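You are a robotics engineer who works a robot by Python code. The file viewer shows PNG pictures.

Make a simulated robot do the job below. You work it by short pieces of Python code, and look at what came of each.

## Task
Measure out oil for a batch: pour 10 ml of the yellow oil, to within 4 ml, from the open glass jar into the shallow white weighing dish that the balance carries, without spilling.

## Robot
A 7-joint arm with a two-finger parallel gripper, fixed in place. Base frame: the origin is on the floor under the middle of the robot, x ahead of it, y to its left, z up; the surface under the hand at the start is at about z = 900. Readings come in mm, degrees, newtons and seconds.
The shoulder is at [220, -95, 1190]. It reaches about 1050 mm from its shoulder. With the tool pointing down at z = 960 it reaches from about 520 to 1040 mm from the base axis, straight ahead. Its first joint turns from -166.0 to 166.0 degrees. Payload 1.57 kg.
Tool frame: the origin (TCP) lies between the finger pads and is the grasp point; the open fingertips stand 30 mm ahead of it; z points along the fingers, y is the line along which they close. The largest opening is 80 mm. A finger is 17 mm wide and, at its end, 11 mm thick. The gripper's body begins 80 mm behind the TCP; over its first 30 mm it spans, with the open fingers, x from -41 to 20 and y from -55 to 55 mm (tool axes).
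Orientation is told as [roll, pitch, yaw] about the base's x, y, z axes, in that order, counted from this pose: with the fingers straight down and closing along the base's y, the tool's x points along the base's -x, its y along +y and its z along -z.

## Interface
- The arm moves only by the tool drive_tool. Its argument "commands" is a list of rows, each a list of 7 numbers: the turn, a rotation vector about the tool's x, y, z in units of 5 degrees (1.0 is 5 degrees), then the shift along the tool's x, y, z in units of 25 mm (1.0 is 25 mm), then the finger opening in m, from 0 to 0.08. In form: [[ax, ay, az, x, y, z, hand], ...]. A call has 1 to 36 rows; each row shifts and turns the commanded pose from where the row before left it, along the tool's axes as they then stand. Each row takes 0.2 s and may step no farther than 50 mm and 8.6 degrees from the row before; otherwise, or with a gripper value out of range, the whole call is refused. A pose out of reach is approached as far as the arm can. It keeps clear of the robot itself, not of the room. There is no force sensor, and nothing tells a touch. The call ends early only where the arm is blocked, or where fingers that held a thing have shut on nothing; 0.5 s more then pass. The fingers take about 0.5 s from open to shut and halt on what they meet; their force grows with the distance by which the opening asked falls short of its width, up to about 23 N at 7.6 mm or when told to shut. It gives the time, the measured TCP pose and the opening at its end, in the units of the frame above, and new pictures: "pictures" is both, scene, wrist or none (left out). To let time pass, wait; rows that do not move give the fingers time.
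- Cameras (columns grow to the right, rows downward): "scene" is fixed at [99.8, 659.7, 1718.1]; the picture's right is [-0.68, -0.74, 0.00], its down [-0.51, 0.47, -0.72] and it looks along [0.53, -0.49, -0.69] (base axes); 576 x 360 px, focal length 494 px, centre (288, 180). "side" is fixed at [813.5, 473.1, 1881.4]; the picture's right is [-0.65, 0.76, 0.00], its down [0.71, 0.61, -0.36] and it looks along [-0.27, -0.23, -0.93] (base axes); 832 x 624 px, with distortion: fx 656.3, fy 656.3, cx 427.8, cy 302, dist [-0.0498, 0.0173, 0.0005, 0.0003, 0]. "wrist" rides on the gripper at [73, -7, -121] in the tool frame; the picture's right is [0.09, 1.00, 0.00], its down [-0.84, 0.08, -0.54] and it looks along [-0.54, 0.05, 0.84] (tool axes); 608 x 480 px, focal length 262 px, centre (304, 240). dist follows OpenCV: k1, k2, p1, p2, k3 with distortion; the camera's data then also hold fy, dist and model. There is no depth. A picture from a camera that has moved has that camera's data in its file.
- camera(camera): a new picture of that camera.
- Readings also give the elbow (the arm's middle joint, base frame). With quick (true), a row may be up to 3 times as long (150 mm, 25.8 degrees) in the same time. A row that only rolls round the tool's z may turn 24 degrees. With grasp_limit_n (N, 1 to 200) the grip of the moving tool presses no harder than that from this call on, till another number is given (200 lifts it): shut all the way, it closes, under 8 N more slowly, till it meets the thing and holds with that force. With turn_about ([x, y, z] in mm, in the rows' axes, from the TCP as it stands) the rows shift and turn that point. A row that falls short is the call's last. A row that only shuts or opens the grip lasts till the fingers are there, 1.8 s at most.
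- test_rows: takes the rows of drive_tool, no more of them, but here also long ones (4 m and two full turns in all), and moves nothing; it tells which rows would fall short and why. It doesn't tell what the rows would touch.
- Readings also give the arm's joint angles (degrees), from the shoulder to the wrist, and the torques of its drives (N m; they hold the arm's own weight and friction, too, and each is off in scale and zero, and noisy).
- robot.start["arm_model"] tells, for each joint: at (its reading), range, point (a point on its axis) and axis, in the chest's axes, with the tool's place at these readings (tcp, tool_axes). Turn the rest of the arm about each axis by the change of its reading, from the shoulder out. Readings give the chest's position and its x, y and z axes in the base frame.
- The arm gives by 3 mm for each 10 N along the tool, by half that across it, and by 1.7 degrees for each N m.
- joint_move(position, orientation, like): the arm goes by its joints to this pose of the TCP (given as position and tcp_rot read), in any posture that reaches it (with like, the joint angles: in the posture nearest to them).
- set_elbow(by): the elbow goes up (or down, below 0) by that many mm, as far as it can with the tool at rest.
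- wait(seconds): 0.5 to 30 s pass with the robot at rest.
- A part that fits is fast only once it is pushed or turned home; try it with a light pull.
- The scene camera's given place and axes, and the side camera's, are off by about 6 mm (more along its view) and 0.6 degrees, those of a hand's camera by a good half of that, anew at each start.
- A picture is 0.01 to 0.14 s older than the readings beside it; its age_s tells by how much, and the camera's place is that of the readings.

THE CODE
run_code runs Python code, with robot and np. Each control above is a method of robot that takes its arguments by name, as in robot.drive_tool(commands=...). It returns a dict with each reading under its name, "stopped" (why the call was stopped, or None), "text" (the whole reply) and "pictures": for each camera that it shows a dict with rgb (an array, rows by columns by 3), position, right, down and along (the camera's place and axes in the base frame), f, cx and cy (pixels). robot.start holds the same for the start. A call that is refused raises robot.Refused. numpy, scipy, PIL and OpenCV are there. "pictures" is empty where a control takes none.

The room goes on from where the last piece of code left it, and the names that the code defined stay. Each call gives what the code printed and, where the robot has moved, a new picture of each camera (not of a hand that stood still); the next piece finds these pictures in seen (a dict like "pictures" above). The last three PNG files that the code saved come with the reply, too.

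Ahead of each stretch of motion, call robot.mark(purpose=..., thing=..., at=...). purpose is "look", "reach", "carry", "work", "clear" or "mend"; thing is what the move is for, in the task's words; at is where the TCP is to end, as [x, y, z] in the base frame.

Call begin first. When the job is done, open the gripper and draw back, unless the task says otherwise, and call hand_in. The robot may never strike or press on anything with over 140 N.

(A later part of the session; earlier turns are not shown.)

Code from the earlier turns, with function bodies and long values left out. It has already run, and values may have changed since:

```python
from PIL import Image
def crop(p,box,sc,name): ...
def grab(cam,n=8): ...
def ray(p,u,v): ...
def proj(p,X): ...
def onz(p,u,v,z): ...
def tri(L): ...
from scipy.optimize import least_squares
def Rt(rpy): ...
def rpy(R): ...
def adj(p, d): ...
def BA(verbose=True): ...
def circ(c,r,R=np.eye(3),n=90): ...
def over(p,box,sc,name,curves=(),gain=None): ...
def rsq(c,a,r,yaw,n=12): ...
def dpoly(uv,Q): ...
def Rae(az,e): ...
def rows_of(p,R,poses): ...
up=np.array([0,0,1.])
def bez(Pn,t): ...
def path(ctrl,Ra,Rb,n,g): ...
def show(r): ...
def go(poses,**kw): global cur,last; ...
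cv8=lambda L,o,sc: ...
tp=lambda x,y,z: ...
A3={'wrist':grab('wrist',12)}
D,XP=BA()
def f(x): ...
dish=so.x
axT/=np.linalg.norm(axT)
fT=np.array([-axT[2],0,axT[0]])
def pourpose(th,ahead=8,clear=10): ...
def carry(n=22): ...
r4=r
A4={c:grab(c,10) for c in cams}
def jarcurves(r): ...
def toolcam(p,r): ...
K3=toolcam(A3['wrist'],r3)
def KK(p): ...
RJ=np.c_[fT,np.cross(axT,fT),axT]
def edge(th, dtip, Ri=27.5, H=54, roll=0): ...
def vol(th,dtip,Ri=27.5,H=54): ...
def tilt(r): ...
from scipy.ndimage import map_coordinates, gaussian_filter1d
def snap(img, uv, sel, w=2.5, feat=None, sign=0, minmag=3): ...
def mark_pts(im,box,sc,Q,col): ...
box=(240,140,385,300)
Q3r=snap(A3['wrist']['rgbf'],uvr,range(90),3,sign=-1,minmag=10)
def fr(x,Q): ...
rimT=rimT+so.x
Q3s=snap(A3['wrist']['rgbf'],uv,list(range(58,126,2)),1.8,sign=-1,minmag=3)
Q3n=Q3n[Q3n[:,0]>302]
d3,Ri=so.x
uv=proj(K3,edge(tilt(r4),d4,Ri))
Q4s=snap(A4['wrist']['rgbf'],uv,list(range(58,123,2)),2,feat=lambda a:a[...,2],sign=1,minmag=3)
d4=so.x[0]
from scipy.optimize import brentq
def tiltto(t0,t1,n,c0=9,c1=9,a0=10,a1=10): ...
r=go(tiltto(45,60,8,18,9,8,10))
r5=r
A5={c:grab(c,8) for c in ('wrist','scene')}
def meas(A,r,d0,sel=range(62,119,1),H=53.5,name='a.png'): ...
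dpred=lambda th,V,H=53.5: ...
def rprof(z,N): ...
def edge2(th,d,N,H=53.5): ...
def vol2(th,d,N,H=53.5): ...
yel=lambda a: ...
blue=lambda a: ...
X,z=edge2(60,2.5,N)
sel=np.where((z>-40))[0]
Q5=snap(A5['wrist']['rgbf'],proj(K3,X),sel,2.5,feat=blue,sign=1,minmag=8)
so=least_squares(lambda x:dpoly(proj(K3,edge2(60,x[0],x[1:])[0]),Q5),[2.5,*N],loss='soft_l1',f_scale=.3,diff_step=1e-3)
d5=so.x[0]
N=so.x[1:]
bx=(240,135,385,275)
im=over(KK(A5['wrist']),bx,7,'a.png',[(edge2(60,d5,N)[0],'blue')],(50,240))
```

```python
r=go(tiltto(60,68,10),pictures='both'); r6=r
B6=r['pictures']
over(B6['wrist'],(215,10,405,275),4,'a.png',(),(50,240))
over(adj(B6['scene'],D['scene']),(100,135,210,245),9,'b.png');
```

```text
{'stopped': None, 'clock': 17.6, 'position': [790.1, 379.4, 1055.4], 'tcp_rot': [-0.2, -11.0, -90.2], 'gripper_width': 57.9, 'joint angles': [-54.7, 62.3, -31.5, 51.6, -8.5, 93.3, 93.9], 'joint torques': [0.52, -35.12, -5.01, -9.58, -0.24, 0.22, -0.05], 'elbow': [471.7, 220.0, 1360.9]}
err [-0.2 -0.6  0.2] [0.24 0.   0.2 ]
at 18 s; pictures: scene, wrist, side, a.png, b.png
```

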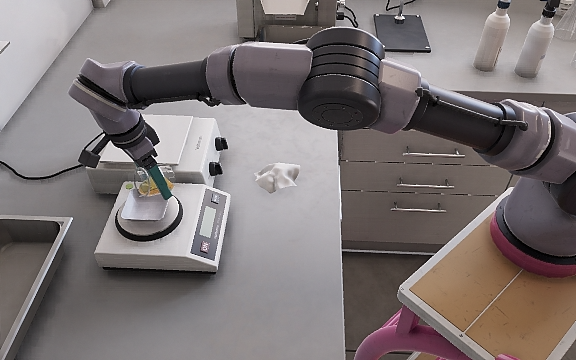

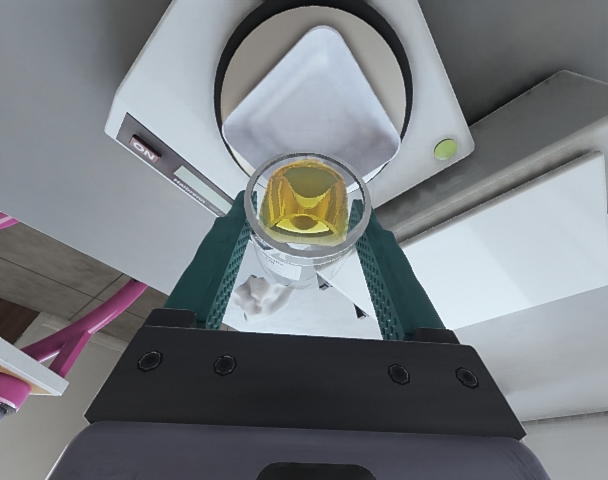

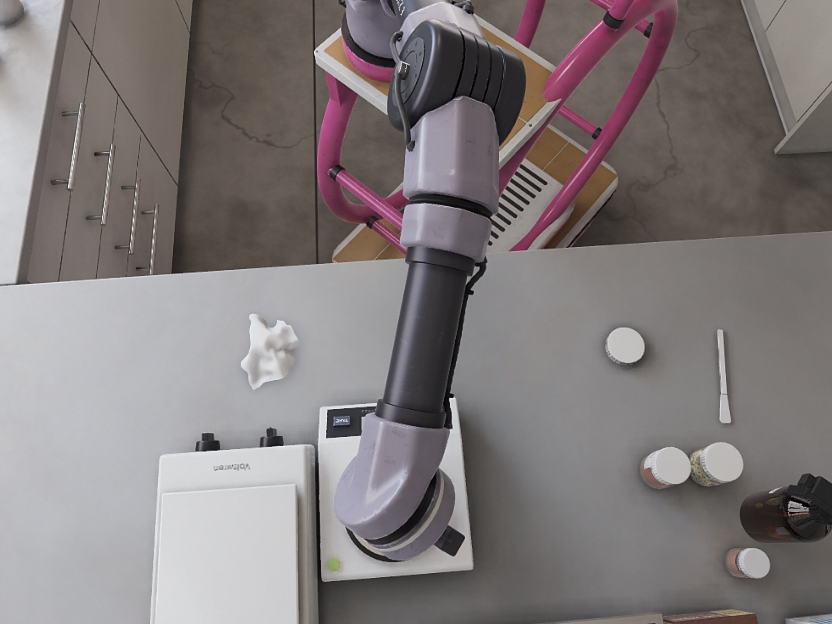

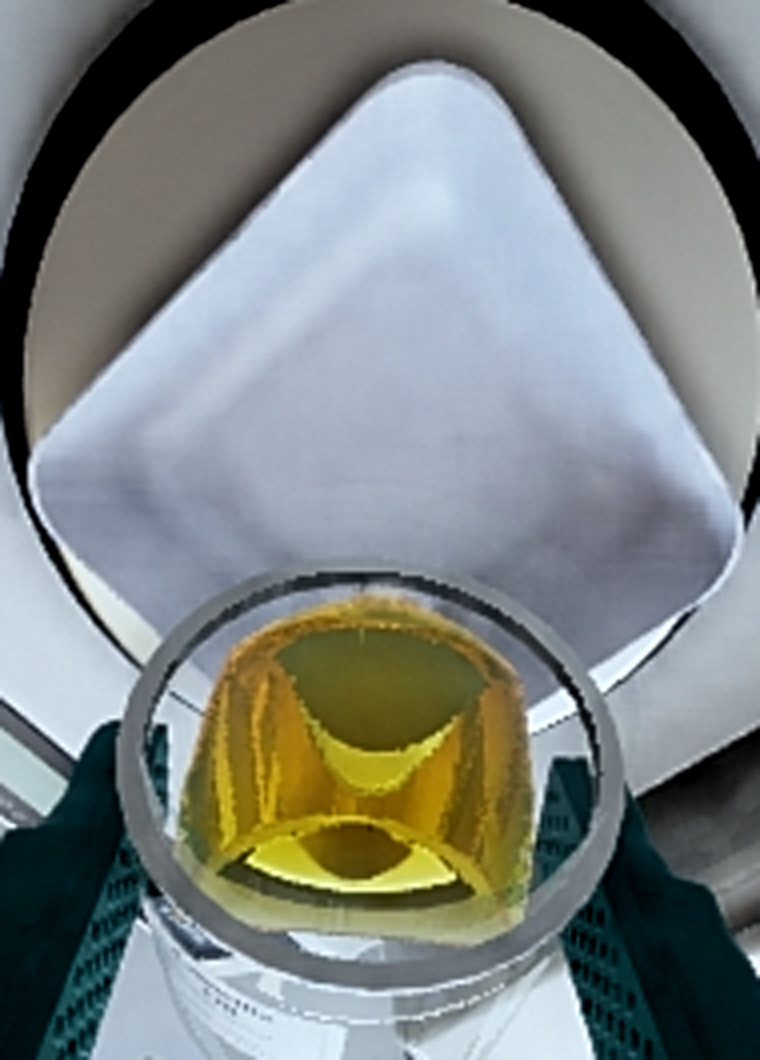

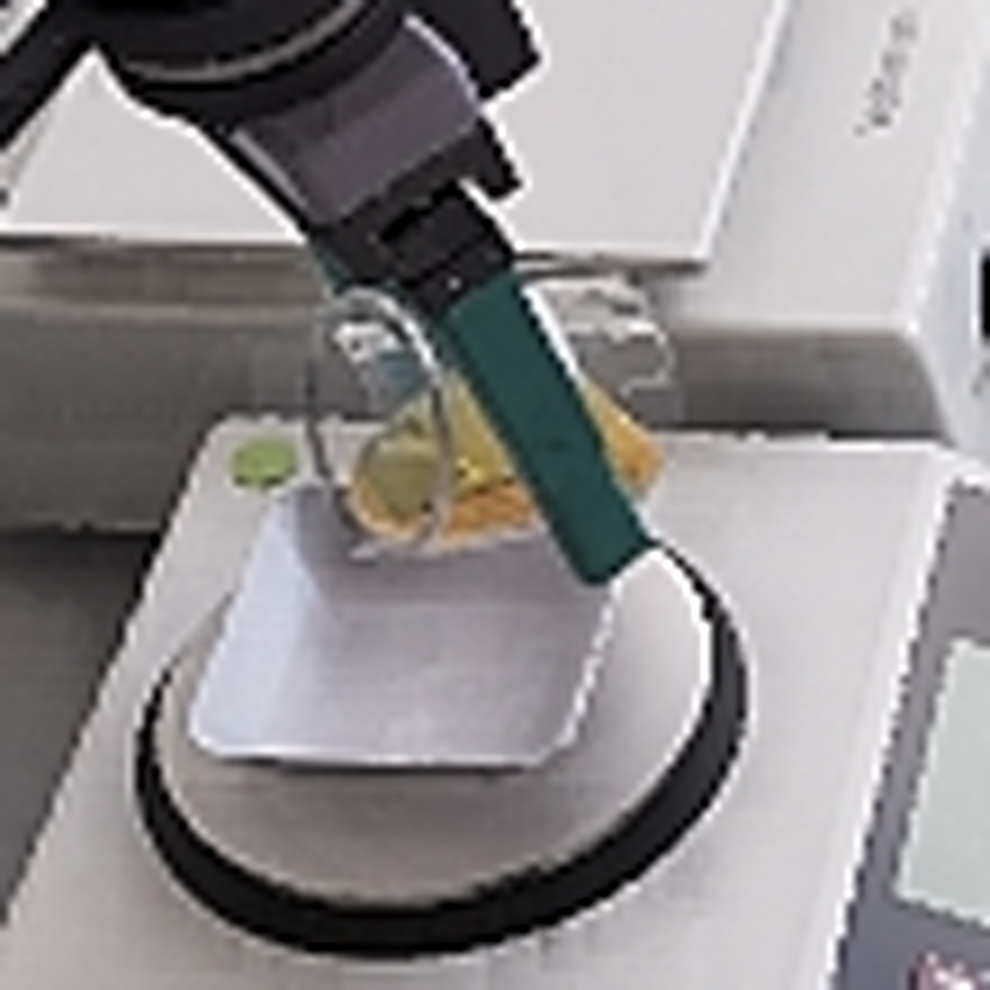

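```python
A6={c:grab(c,8) for c in ('wrist','scene')}
N=[26.3,6,9.5];H=53
V0=vol2(45.4,d4,N,H)
dp=lambda th,V,N=N,H=H: brentq(lambda d:vol2(th,d,N,H)-V,-80,52)
print(V0,dp(60,V0),dp(68,V0))
over(KK(A6['wrist']),(245,140,375,265),8,'a.png',[],(50,240))
over(KK(A6['wrist']),(245,140,375,265),8,'b.png',[(edge2(68,dp(68,V0),N,H)[0],'blue'),(circ(rimT,26.3,RJ),'red')],(50,240));
```

```text
26.974091245459245 3.1226282347178325 -8.81385265292344
at 18 s; pictures: a.png, b.png
```

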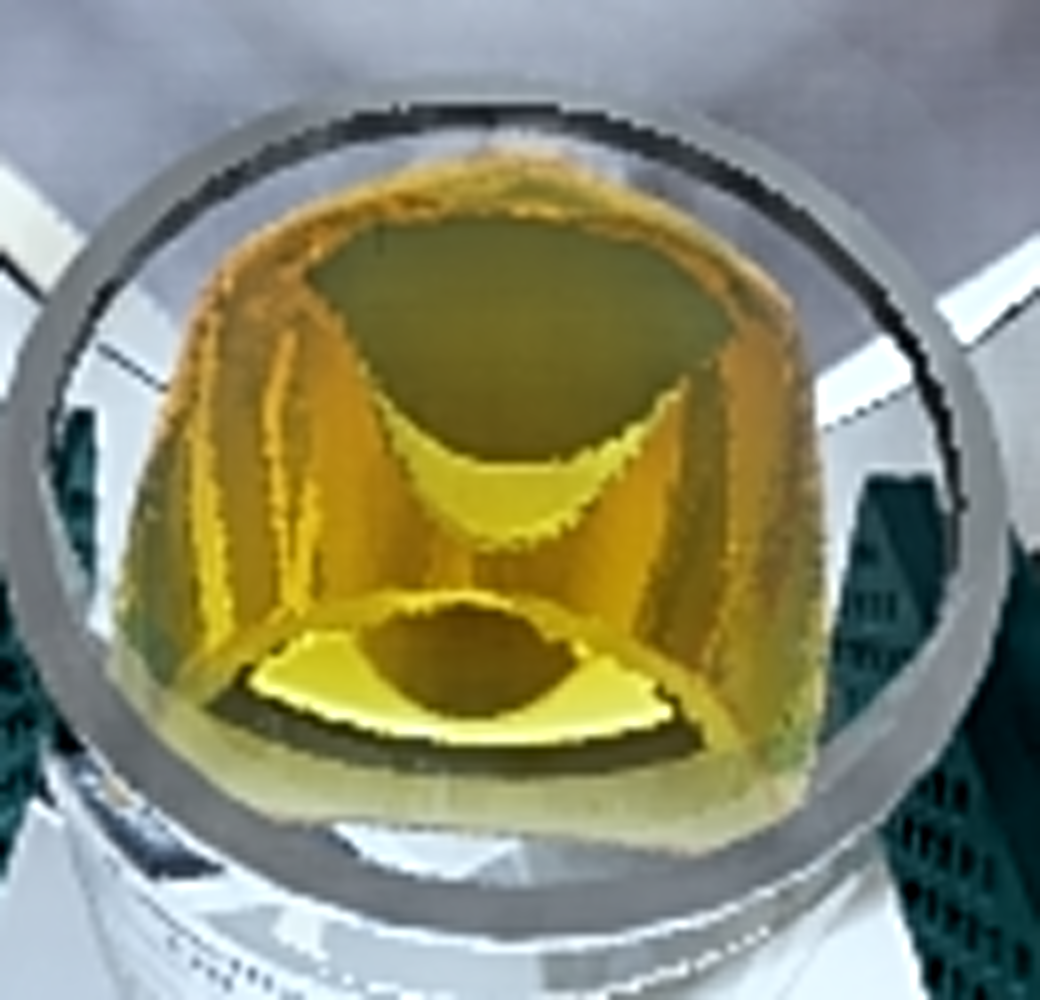

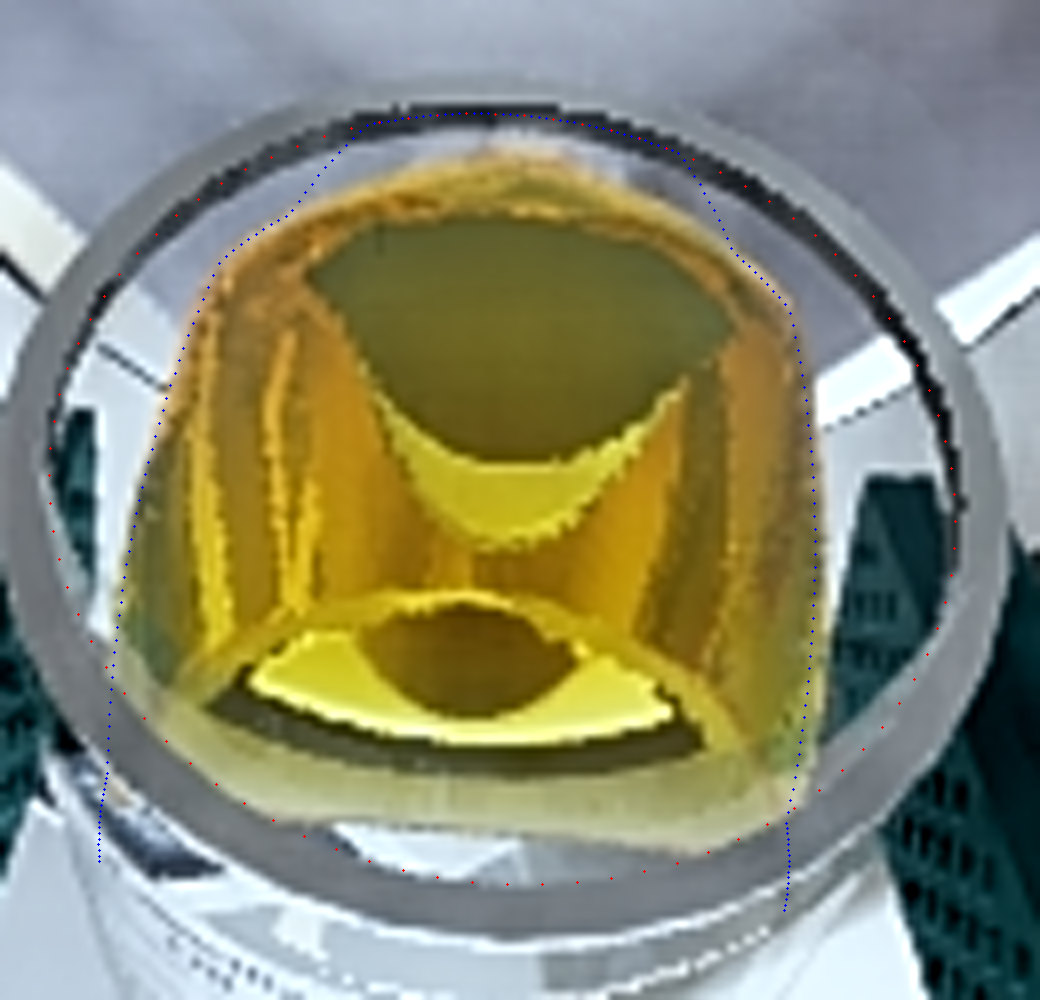

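```python
def chordpts(xb,H,y=np.linspace(-12,14,27)): return rimT+np.c_[xb+0*y,y,-H+0*y]@RJ.T
def chord(A,x0,H=53,w=5):
    img=A['wrist'].get('rgbf',A['wrist']['rgb'].astype(float)); F=yel(img); uv=proj(K3,chordpts(x0,H)); Q=[]
    ss=np.arange(-w,w+.01,.1)
    for u,v in uv:
        pr=np.mean([map_coordinates(img[...,2],[v+ss-.5,u+o-.5+0*ss],order=1) for o in(-.5,.5)],0); g=gaussian_filter1d(pr,6,order=1); Q.append((u,v+ss[g.argmax()]))
    Q=np.array(Q); so=least_squares(lambda x:dpoly(proj(K3,chordpts(x[0],H,np.linspace(-25,25,5))),Q),[x0],loss='cauchy',f_scale=.5)
    return so.x[0],Q,so.fun
print(RJ[:,1])
for H in(51,52,53,54,55,56):
    xb,Q,e=chord(A6,2,H); d=H-(Ri-xb)*np.tan(np.radians(68)); print(H,round(xb,2),round(d,2),round(vol2(68,d,N,H),1),round(vol2(60,d5,N,H),1),round(vol2(45.4,d4,N,H),1),round(vol(0,d3,Ri,H),1))
print(e.round(1),Q[13])
```

```text
[ 0. -1.  0.]
51 4.36 -7.39 23.6 24.4 23.7 25.8
52 2.31 -11.45 28.5 25.7 25.3 28.2
53 2.1 -10.97 29.1 26.9 27.0 30.7
54 2.52 -8.94 28.2 28.2 28.7 33.1
55 0.6 -12.7 33.2 29.5 30.4 35.6
56 1.04 -10.6 32.1 30.9 32.3 38.0
[ 3.4  3.3  3.2  3.3  3.5 -0.3 -0.1 -0.2 -0.3 -0.3 -0.2  0.   0.   0.  -0.1 -0.2 -0.2 -0.2  0.   0.3  0.3  0.4  3.2  3.8  4.1  4.7  4.5] [299.36313323 244.11544028]
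at 18 s; pictures: none, as the robot has not moved
```

```python
HH=53.5
def chord(A,x0,H=HH,w=5):
    img=A['wrist'].get('rgbf',A['wrist']['rgb'].astype(float)); F=(img[...,2]+5)/((img[...,0]+img[...,1])/2+5); uv=proj(K3,chordpts(x0,H,np.linspace(-7,8,16))); Q=[]
    ss=np.arange(-w,w+.01,.1)
    for u,v in uv:
        pr=np.mean([map_coordinates(F,[v+ss-.5,u+o-.5+0*ss],order=1) for o in(-.5,.5)],0); g=gaussian_filter1d(pr,7,order=1); Q.append((u,v+ss[g.argmax()]))
    Q=np.array(Q); xs=[brentq(lambda x:dpoly(proj(K3,chordpts(x,H,np.linspace(-25,25,3))),[q])[0],-20,27) for q in Q]
    return np.median(xs),np.array(xs)
def vchord(A,r,x0,w=5):
    xb,xs=chord(A,x0,w=w); th=tilt(r); d=HH-(Ri-xb)*np.tan(np.radians(th)); V=vol2(th,d,N,HH)
    print('t %.1f tilt %.2f xb %.2f (sd %.2f) d %.2f V %.2f'%(r['clock'],th,xb,xs.std(),d,V)); return xb,d,V
vchord(A6,r6,3)
r=go(tiltto(68,73,8),pictures='both'); r7=r
B7=r['pictures']; vchord(B7,r7,6)
over(B7['wrist'],(215,10,405,275),4,'a.png',(),(50,240))
over(adj(B7['scene'],D['scene']),(100,135,210,245),9,'b.png');
```

```text
t 17.6 tilt 68.00 xb 0.54 (sd 0.12) d -14.35 V 33.14
{'stopped': None, 'clock': 20.0, 'position': [789.7, 383.2, 1054.1], 'tcp_rot': [0.0, -16.5, -90.1], 'gripper_width': 57.9, 'joint angles': [-54.9, 66.2, -33.3, 44.8, -14.3, 101.7, 92.4], 'joint torques': [0.39, -36.88, -5.14, -9.44, -0.21, 0.16, -0.07], 'elbow': [474.6, 230.9, 1331.4]}
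err [-0.6  0.9  0.6] [ 0.03 -0.5   0.1 ]
t 20.0 tilt 73.50 xb 6.18 (sd 1.24) d -19.98 V 25.51
at 20 s; pictures: scene, wrist, side, a.png, b.png
```

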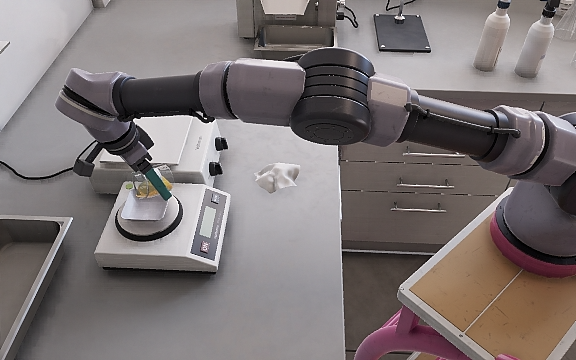

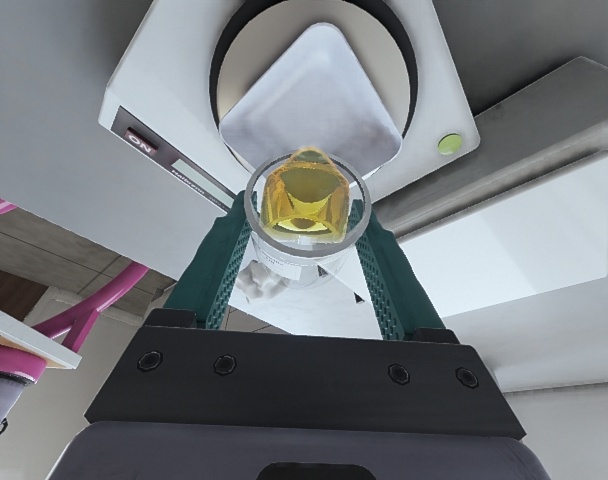

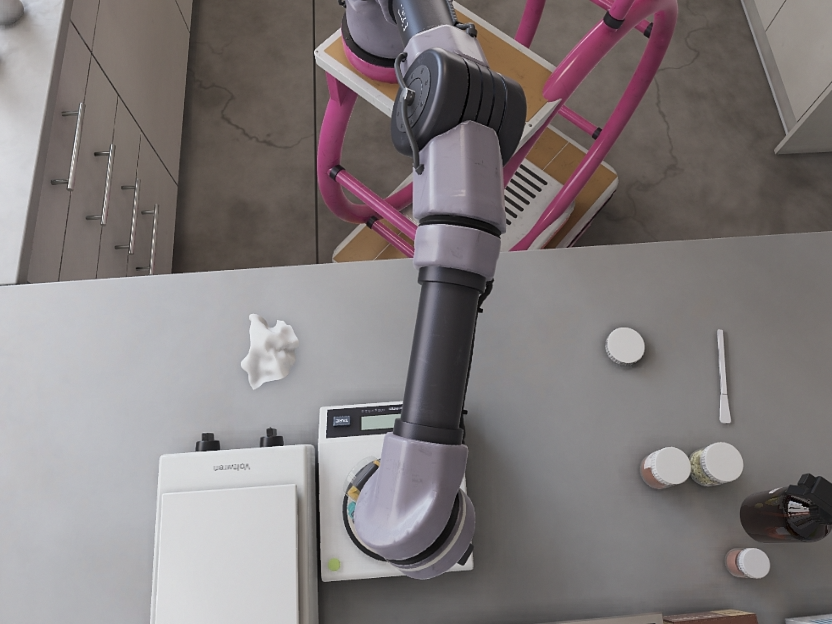

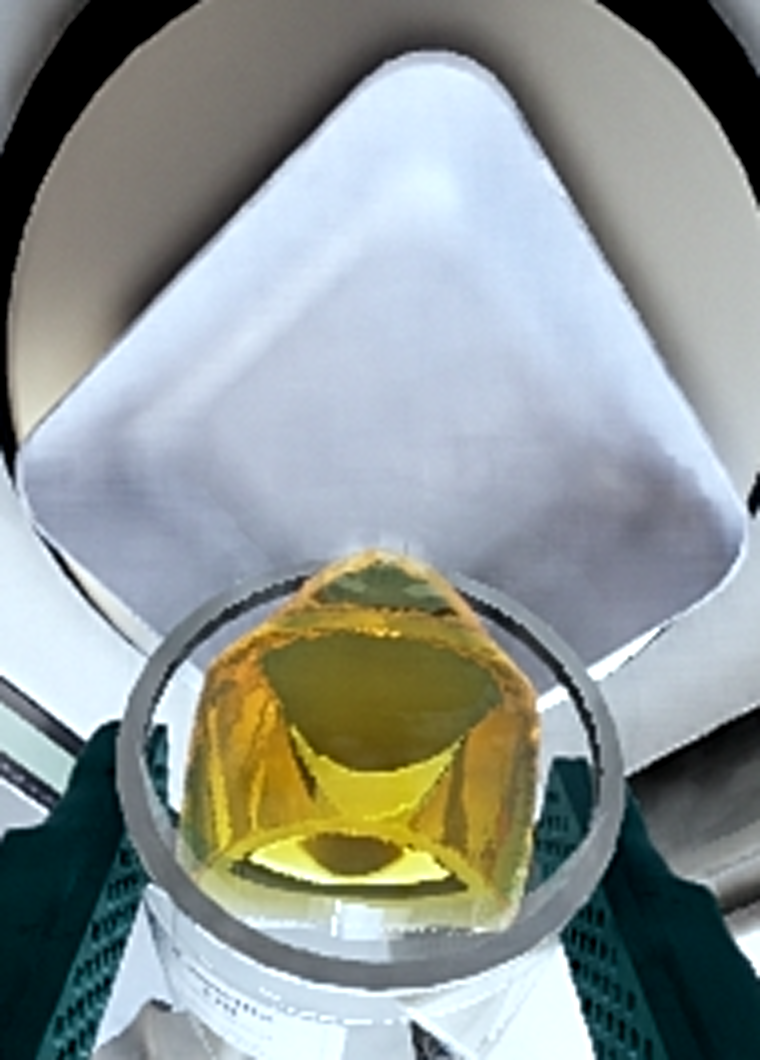

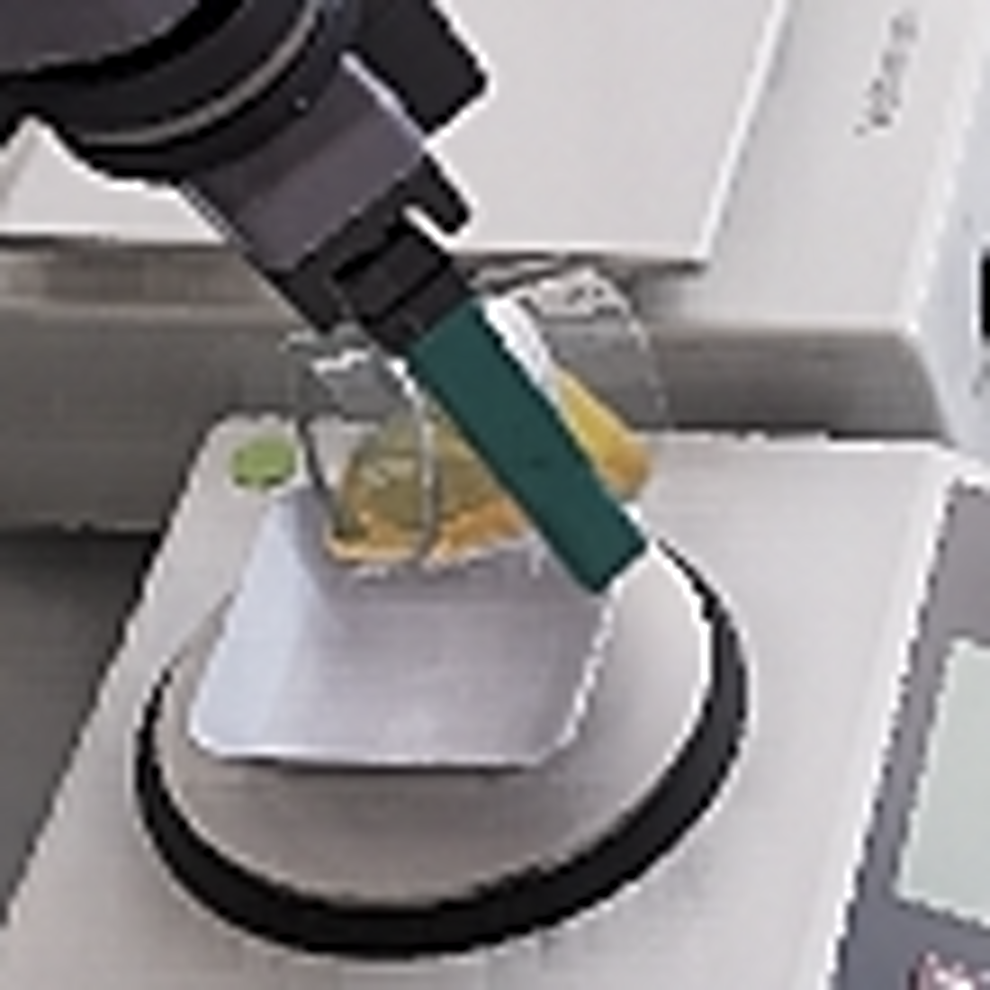

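```python
r=robot.wait(seconds=1.0); r8=r; show(r)
A8={c:grab(c,6) for c in ('wrist','scene')}
vchord(A8,r8,6)
over(A8['wrist'],(235,100,385,265),7,'a.png',(),(50,240))
over(adj(A8['scene'],D['scene']),(100,135,210,245),9,'b.png');
for A in(A6,A8): print(A['wrist']['rgbf'][235:251,306:312].mean(1).round().T)
```

```text
{'stopped': None, 'clock': 21.6, 'position': [789.7, 383.3, 1054.4], 'tcp_rot': [-0.1, -16.4, -90.0], 'gripper_width': 57.9, 'joint angles': [-54.9, 66.1, -33.3, 44.8, -14.3, 101.6, 92.4], 'joint torques': [-0.12, -36.44, -4.98, -9.31, -0.26, 0.13, -0.01], 'elbow': [474.6, 230.9, 1331.4]}
t 21.6 tilt 73.40 xb 5.71 (sd 1.25) d -21.11 V 26.58
[[102. 105. 141. 179. 181. 184. 187. 189. 187. 169. 201. 194. 175. 171. 174. 159.]
 [101. 105. 143. 181. 184. 188. 192. 194. 193. 176. 211. 206. 188. 183. 185. 169.]
 [ 73.  75. 107. 141. 142. 149. 159. 167. 174. 169. 214. 213. 197. 191. 193. 176.]]
[[184. 185. 216. 211. 209. 226. 218. 209. 210. 211. 189. 189. 191. 193. 198. 167.]
 [187. 191. 226. 224. 222. 240. 232. 223. 223. 224. 202. 202. 204. 206. 209. 176.]
 [149. 163. 215. 222. 225. 246. 240. 232. 233. 234. 211. 211. 213. 215. 218. 184.]]
at 22 s; pictures: scene, wrist, side, a.png, b.png
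```

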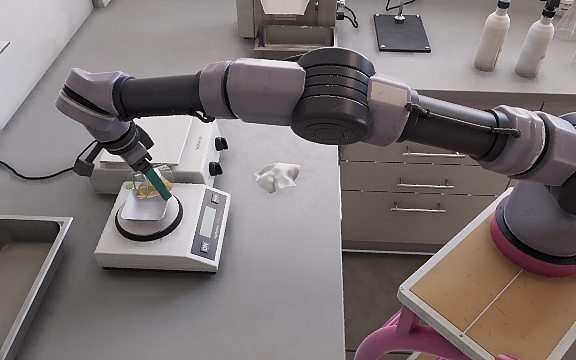

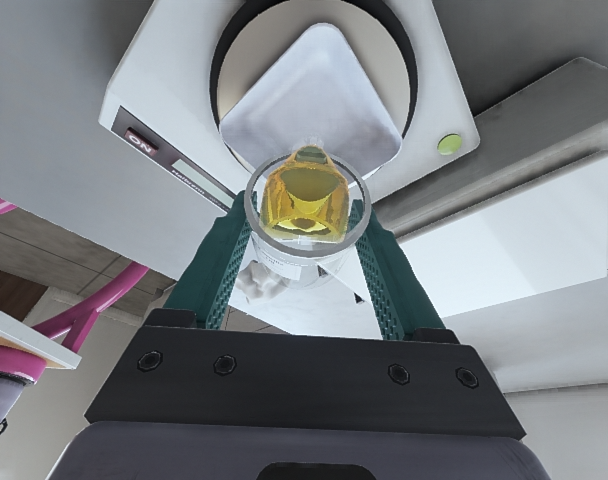

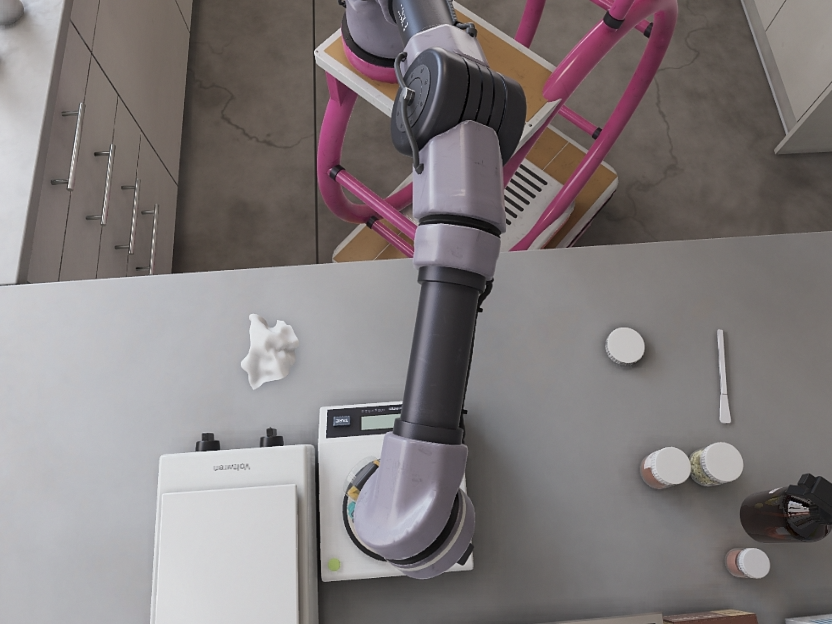

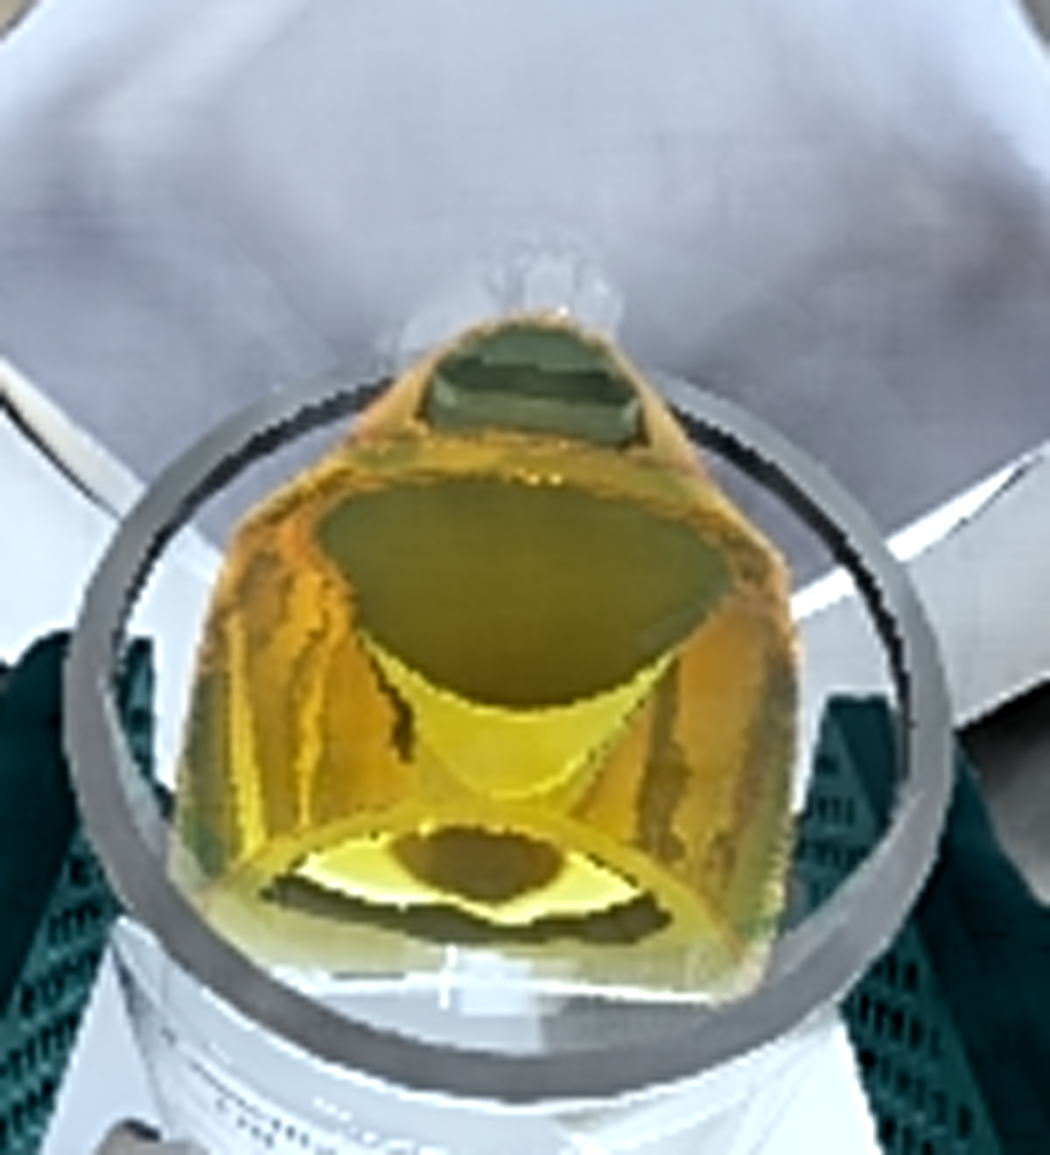

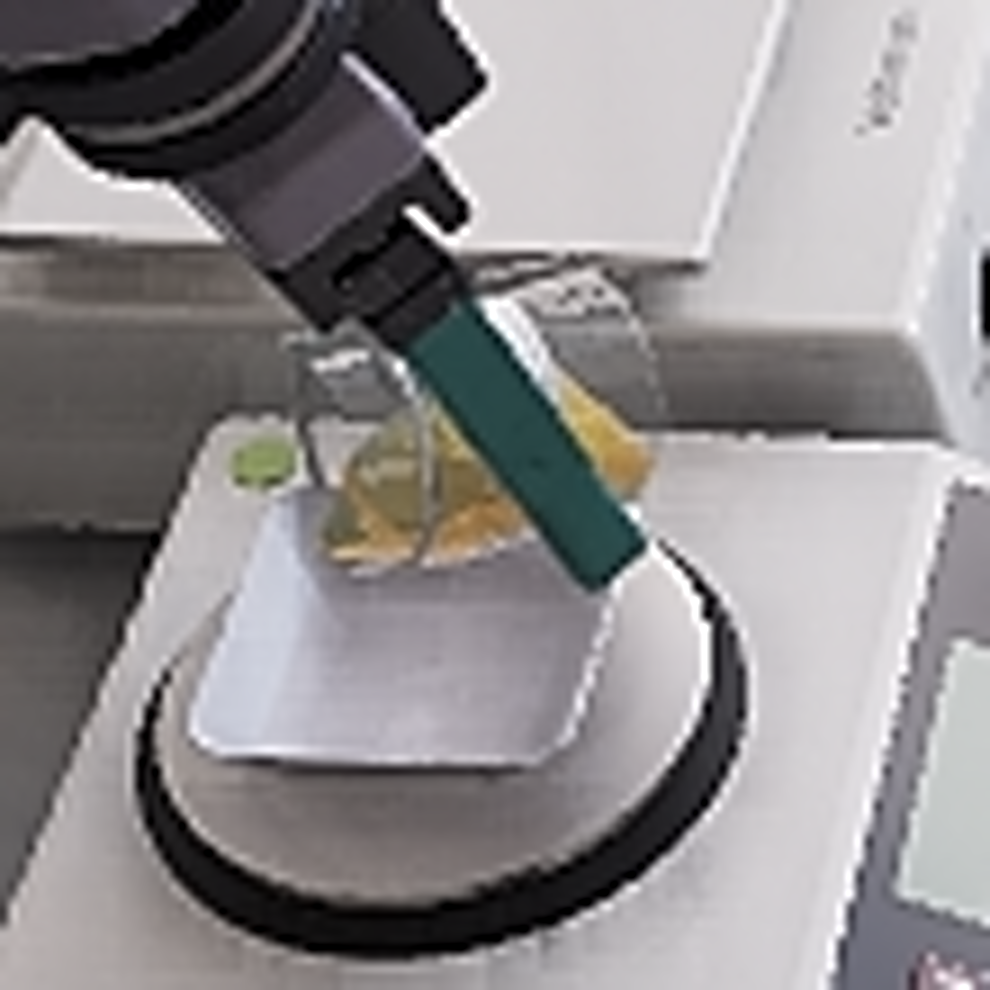

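```python
def sheet(L,name,cam='wrist',bx=(225,20,395,260),sc=2.4):
    ims=[Image.fromarray(p[cam]['rgb']).crop(bx).resize((int((bx[2]-bx[0])*sc),int((bx[3]-bx[1])*sc)),Image.BICUBIC) for p in L]
    im=Image.new('RGB',(sum(i.width for i in ims),ims[0].height))
    for k,i in enumerate(ims): im.paste(i,(k*i.width,0))
    im.save(name)
def snap2(): return {c:robot.camera(camera=c)['pictures'][c] for c in('wrist','scene')}
r=go(tiltto(73,75,5,9,9,10,14),pictures='both'); r9=r
L=[r['pictures']]
r=robot.wait(seconds=0.7); L.append(snap2()); r9=r; A9=L[-1]; print(tilt(r),r['clock'])
sheet(L,'a.png',sc=4); sheet(L,'b.png','scene',(110,150,190,235),8)
```

```text
{'stopped': None, 'clock': 22.8, 'position': [790.7, 388.4, 1052.8], 'tcp_rot': [-0.1, -18.2, -90.0], 'gripper_width': 57.9, 'joint angles': [-54.7, 68.1, -33.9, 40.9, -16.6, 105.8, 91.4], 'joint torques': [0.04, -37.21, -4.87, -9.55, -0.29, 0.17, -0.04], 'elbow': [480.6, 234.2, 1319.2]}
err [0.4 1.1 0.1] [ 0.1 -0.2  0. ]
75.2000865611884 23.6
at 24 s; pictures: scene, wrist, side, a.png, b.png
```

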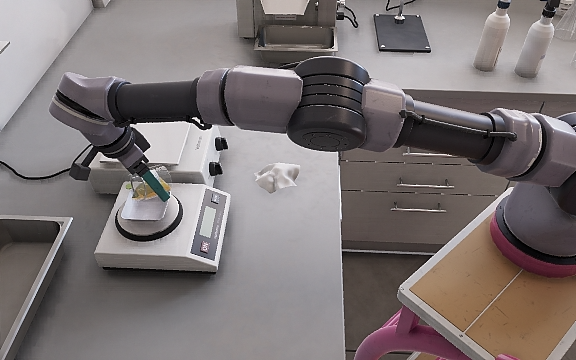

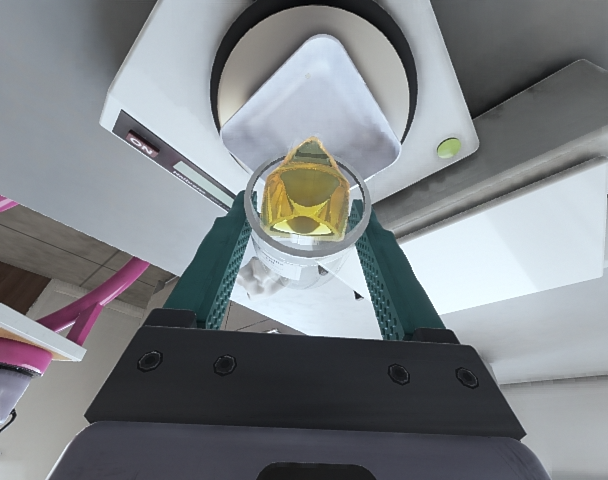

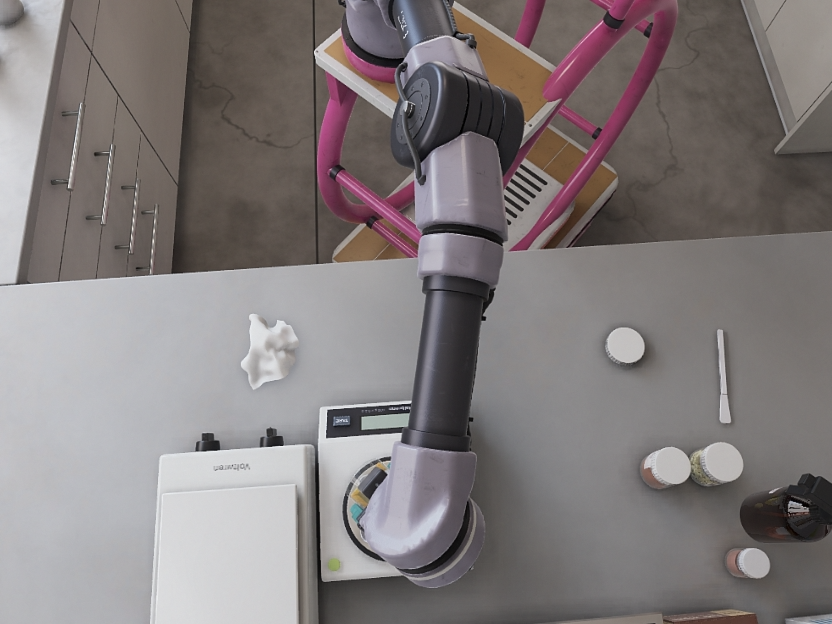

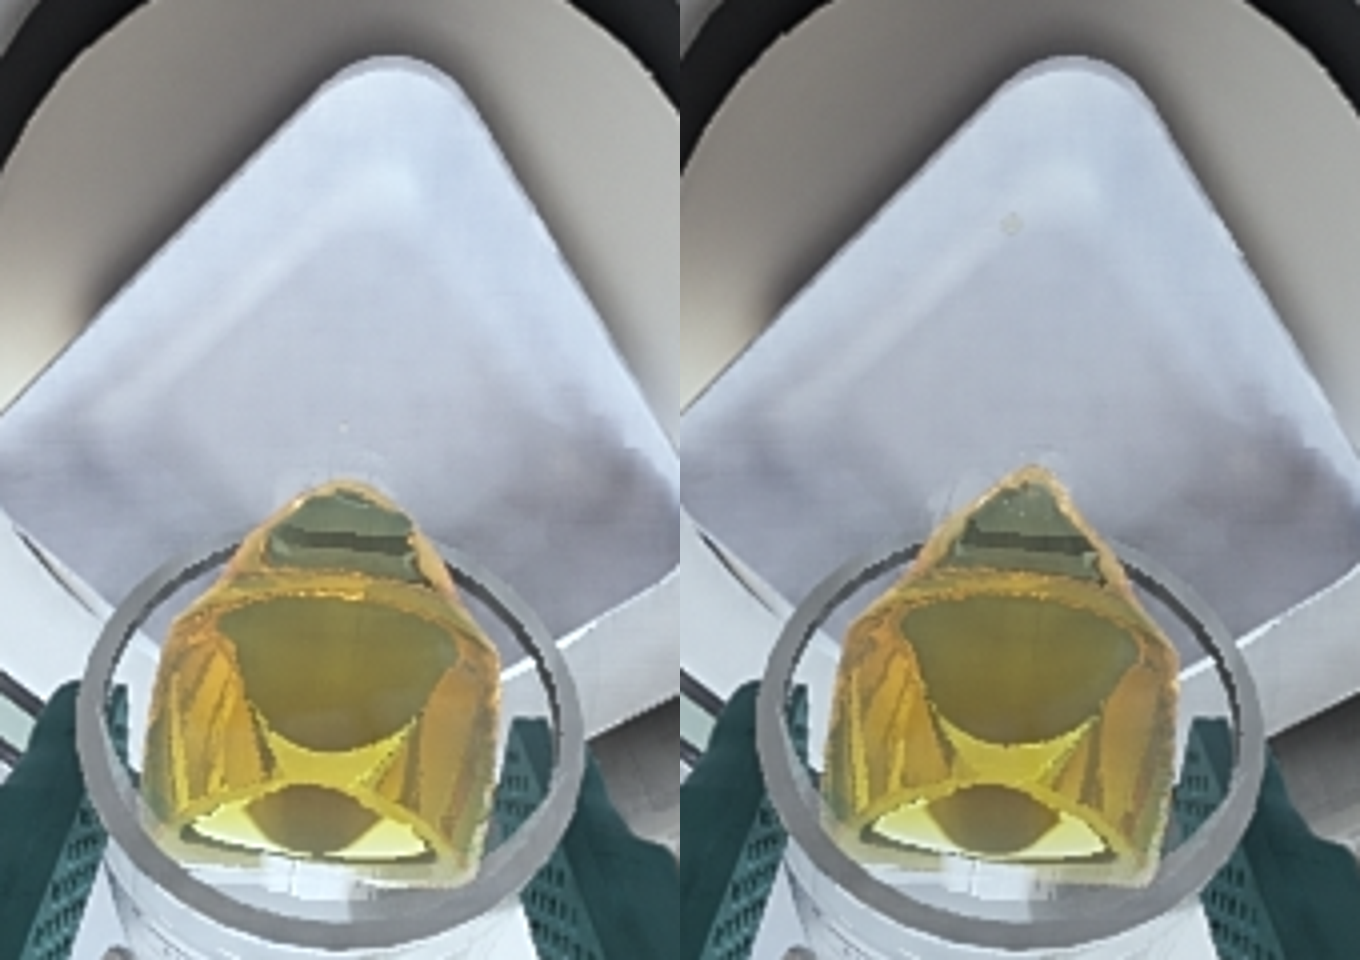

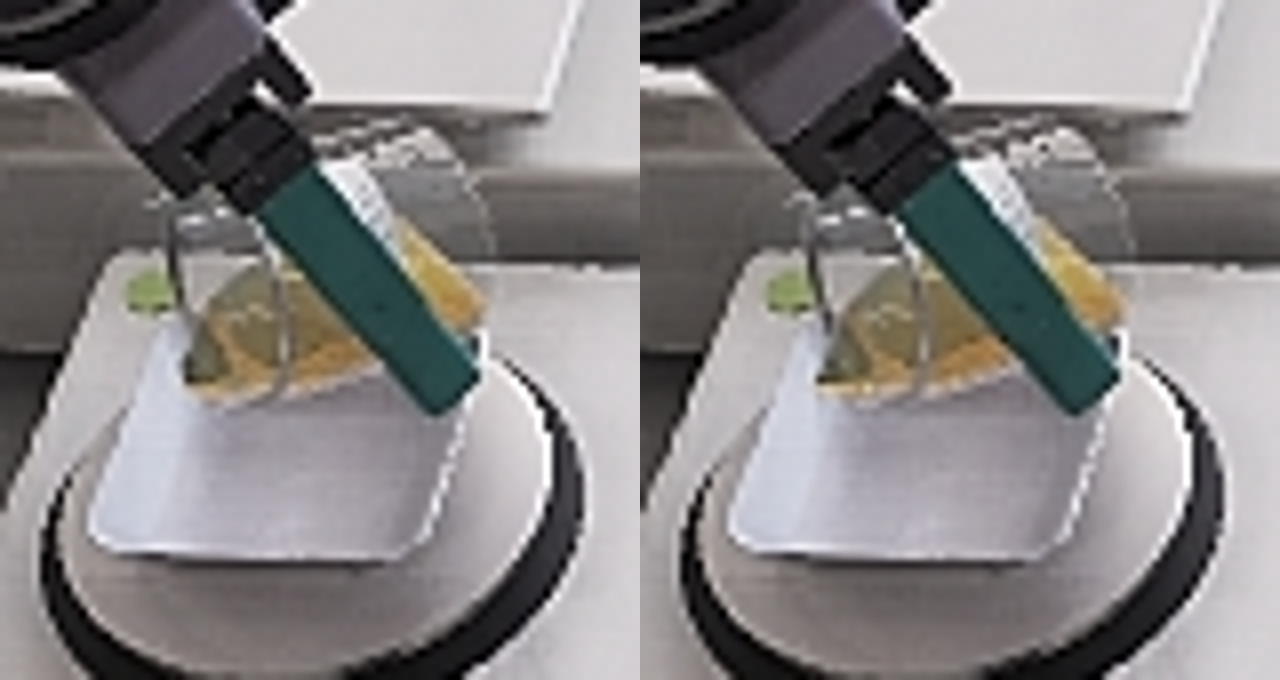

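```python
top=np.array([(305,131),(317,237),(374.7,184.3),(248,171.5)])
so=least_squares(lambda x:dpoly(proj(K3,circ(rimT+x[0]*axT,x[1],RJ)),top),[12,26]);print(so.x,so.fun); NK=so.x
A9={'wrist':grab('wrist',3)}
W9=adj(A9['wrist'],D['wrist']); p=np.array(r9['position']);R=Rt(r9['tcp_rot'])
lip2=rimT+NK[0]*axT+NK[1]*fT
print('lip',p+R@lip2,'drop',onz(W9,308,76,977),'corners',onz(W9,322,33.5,999.5),onz(W9,220,133,999.5),onz(W9,402,150,999.5))
over(K3,(235,120,390,300),6,'a.png',[(circ(rimT+NK[0]*axT,NK[1],RJ,40),'red')],(110,180))
over(W9,(205,20,415,265),5,'b.png',[(rsq(dish[:3],*dish[3:]),'blue'),(np.array([p+R@lip2-up*k for k in range(0,50,3)]),'red')],(50,240));
```

```text
[14.36710899 26.57748273] [ 0.34543988  0.23562364 -0.10680819 -0.36383994]
lip [ 788.59913143  433.60846458 1030.38867963] drop [785.08211078 436.7303985  977.        ] corners [789.22725088 461.70687811 999.5       ] [735.90854833 409.44250395 999.5       ] [845.89403603 409.41756398 999.5       ]
at 24 s; pictures: a.png, b.png
```

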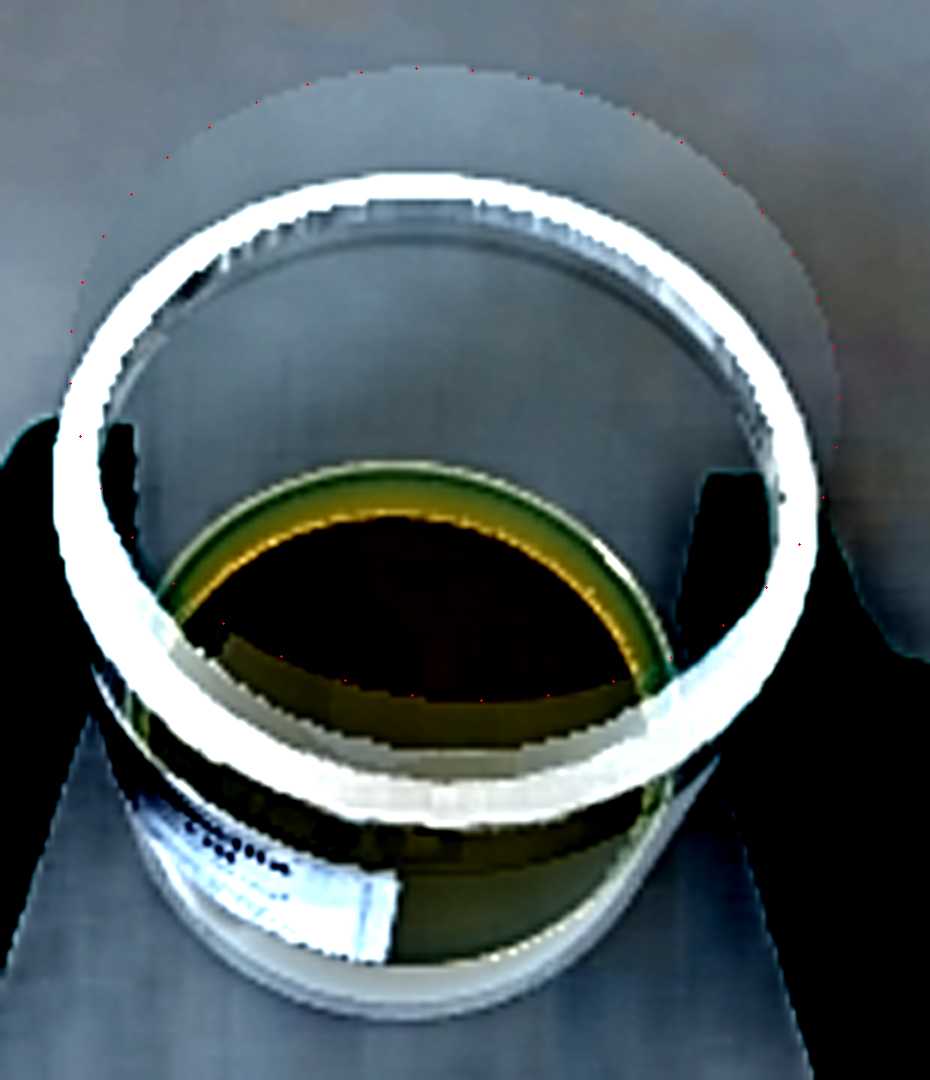

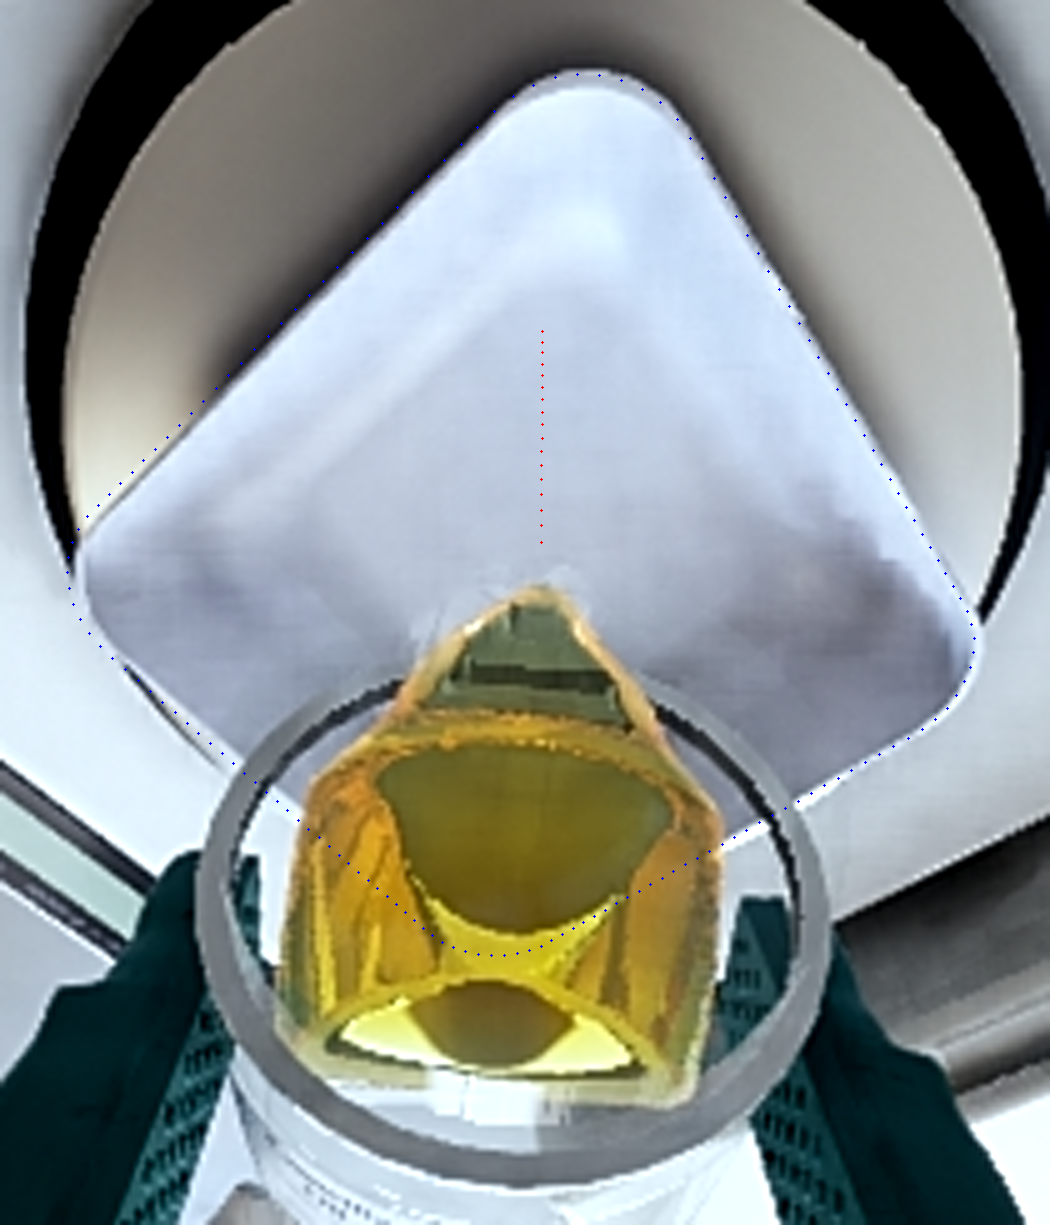

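```python
def vol3(th,xl,N,H=53.5,top=14.4):
    z=np.linspace(-H,top,1200); r=rprof(z,N); x=xl+(z-top)/np.tan(np.radians(th)); c=np.clip(x/r,-1,1)
    return (r*r*(np.arccos(c)-c*np.sqrt(1-c*c))).mean()*(H+top)/1000
for N_ in([24.8,4,10],[24.8,0,3]):
  for H in(52,53.5,55):
    V=vol2(45.4,d4,N_,H); xl=brentq(lambda x:vol3(75,x,N_,H)-V,10,40)
    print(N_,H,round(V,1),'x at lip',round(xl,2),{t:round(V-vol3(t,xl,N_,H),1) for t in(76,77,78,79,80,81,82,83,84,85)},'no head',{t:round(V-vol3(t,24.8,N_,H),1) for t in(75,78,80,82)})
```

```text
[24.8, 4, 10] 52 25.3 x at lip 24.68 {76: np.float64(1.9), 77: np.float64(3.8), 78: np.float64(5.7), 79: np.float64(7.4), 80: np.float64(9.2), 81: np.float64(10.8), 82: np.float64(12.4), 83: np.float64(14.0), 84: np.float64(15.5), 85: np.float64(16.9)} no head {75: np.float64(0.3), 78: np.float64(5.9), 80: np.float64(9.4), 82: np.float64(12.7)}
[24.8, 4, 10] 53.5 27.8 x at lip 24.24 {76: np.float64(2.1), 77: np.float64(4.1), 78: np.float64(6.0), 79: np.float64(7.9), 80: np.float64(9.8), 81: np.float64(11.5), 82: np.float64(13.3), 83: np.float64(14.9), 84: np.float64(16.5), 85: np.float64(18.1)} no head {75: np.float64(1.5), 78: np.float64(7.5), 80: np.float64(11.1), 82: np.float64(14.6)}
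[24.8, 4, 10] 55 30.4 x at lip 23.81 {76: np.float64(2.2), 77: np.float64(4.3), 78: np.float64(6.4), 79: np.float64(8.4), 80: np.float64(10.4), 81: np.float64(12.3), 82: np.float64(14.1), 83: np.float64(15.9), 84: np.float64(17.6), 85: np.float64(19.3)} no head {75: np.float64(2.9), 78: np.float64(9.1), 80: np.float64(13.0), 82: np.float64(16.6)}
[24.8, 0, 3] 52 25.3 x at lip 24.93 {76: np.float64(1.9), 77: np.float64(3.8), 78: np.float64(5.7), 79: np.float64(7.4), 80: np.float64(9.2), 81: np.float64(10.8), 82: np.float64(12.5), 83: np.float64(14.0), 84: np.float64(15.5), 85: np.float64(16.9)} no head {75: np.float64(-0.4), 78: np.float64(5.3), 80: np.float64(8.9), 82: np.float64(12.2)}
[24.8, 0, 3] 53.5 27.8 x at lip 24.49 {76: np.float64(2.1), 77: np.float64(4.1), 78: np.float64(6.0), 79: np.float64(7.9), 80: np.float64(9.8), 81: np.float64(11.6), 82: np.float64(13.3), 83: np.float64(15.0), 84: np.float64(16.6), 85: np.float64(18.1)} no head {75: np.float64(0.9), 78: np.float64(6.9), 80: np.float64(10.6), 82: np.float64(14.0)}
[24.8, 0, 3] 55 30.4 x at lip 24.05 {76: np.float64(2.2), 77: np.float64(4.3), 78: np.float64(6.4), 79: np.float64(8.4), 80: np.float64(10.4), 81: np.float64(12.3), 82: np.float64(14.2), 83: np.float64(16.0), 84: np.float64(17.7), 85: np.float64(19.3)} no head {75: np.float64(2.2), 78: np.float64(8.5), 80: np.float64(12.4), 82: np.float64(16.0)}
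at 24 s; pictures: none, as the robot has not moved
```

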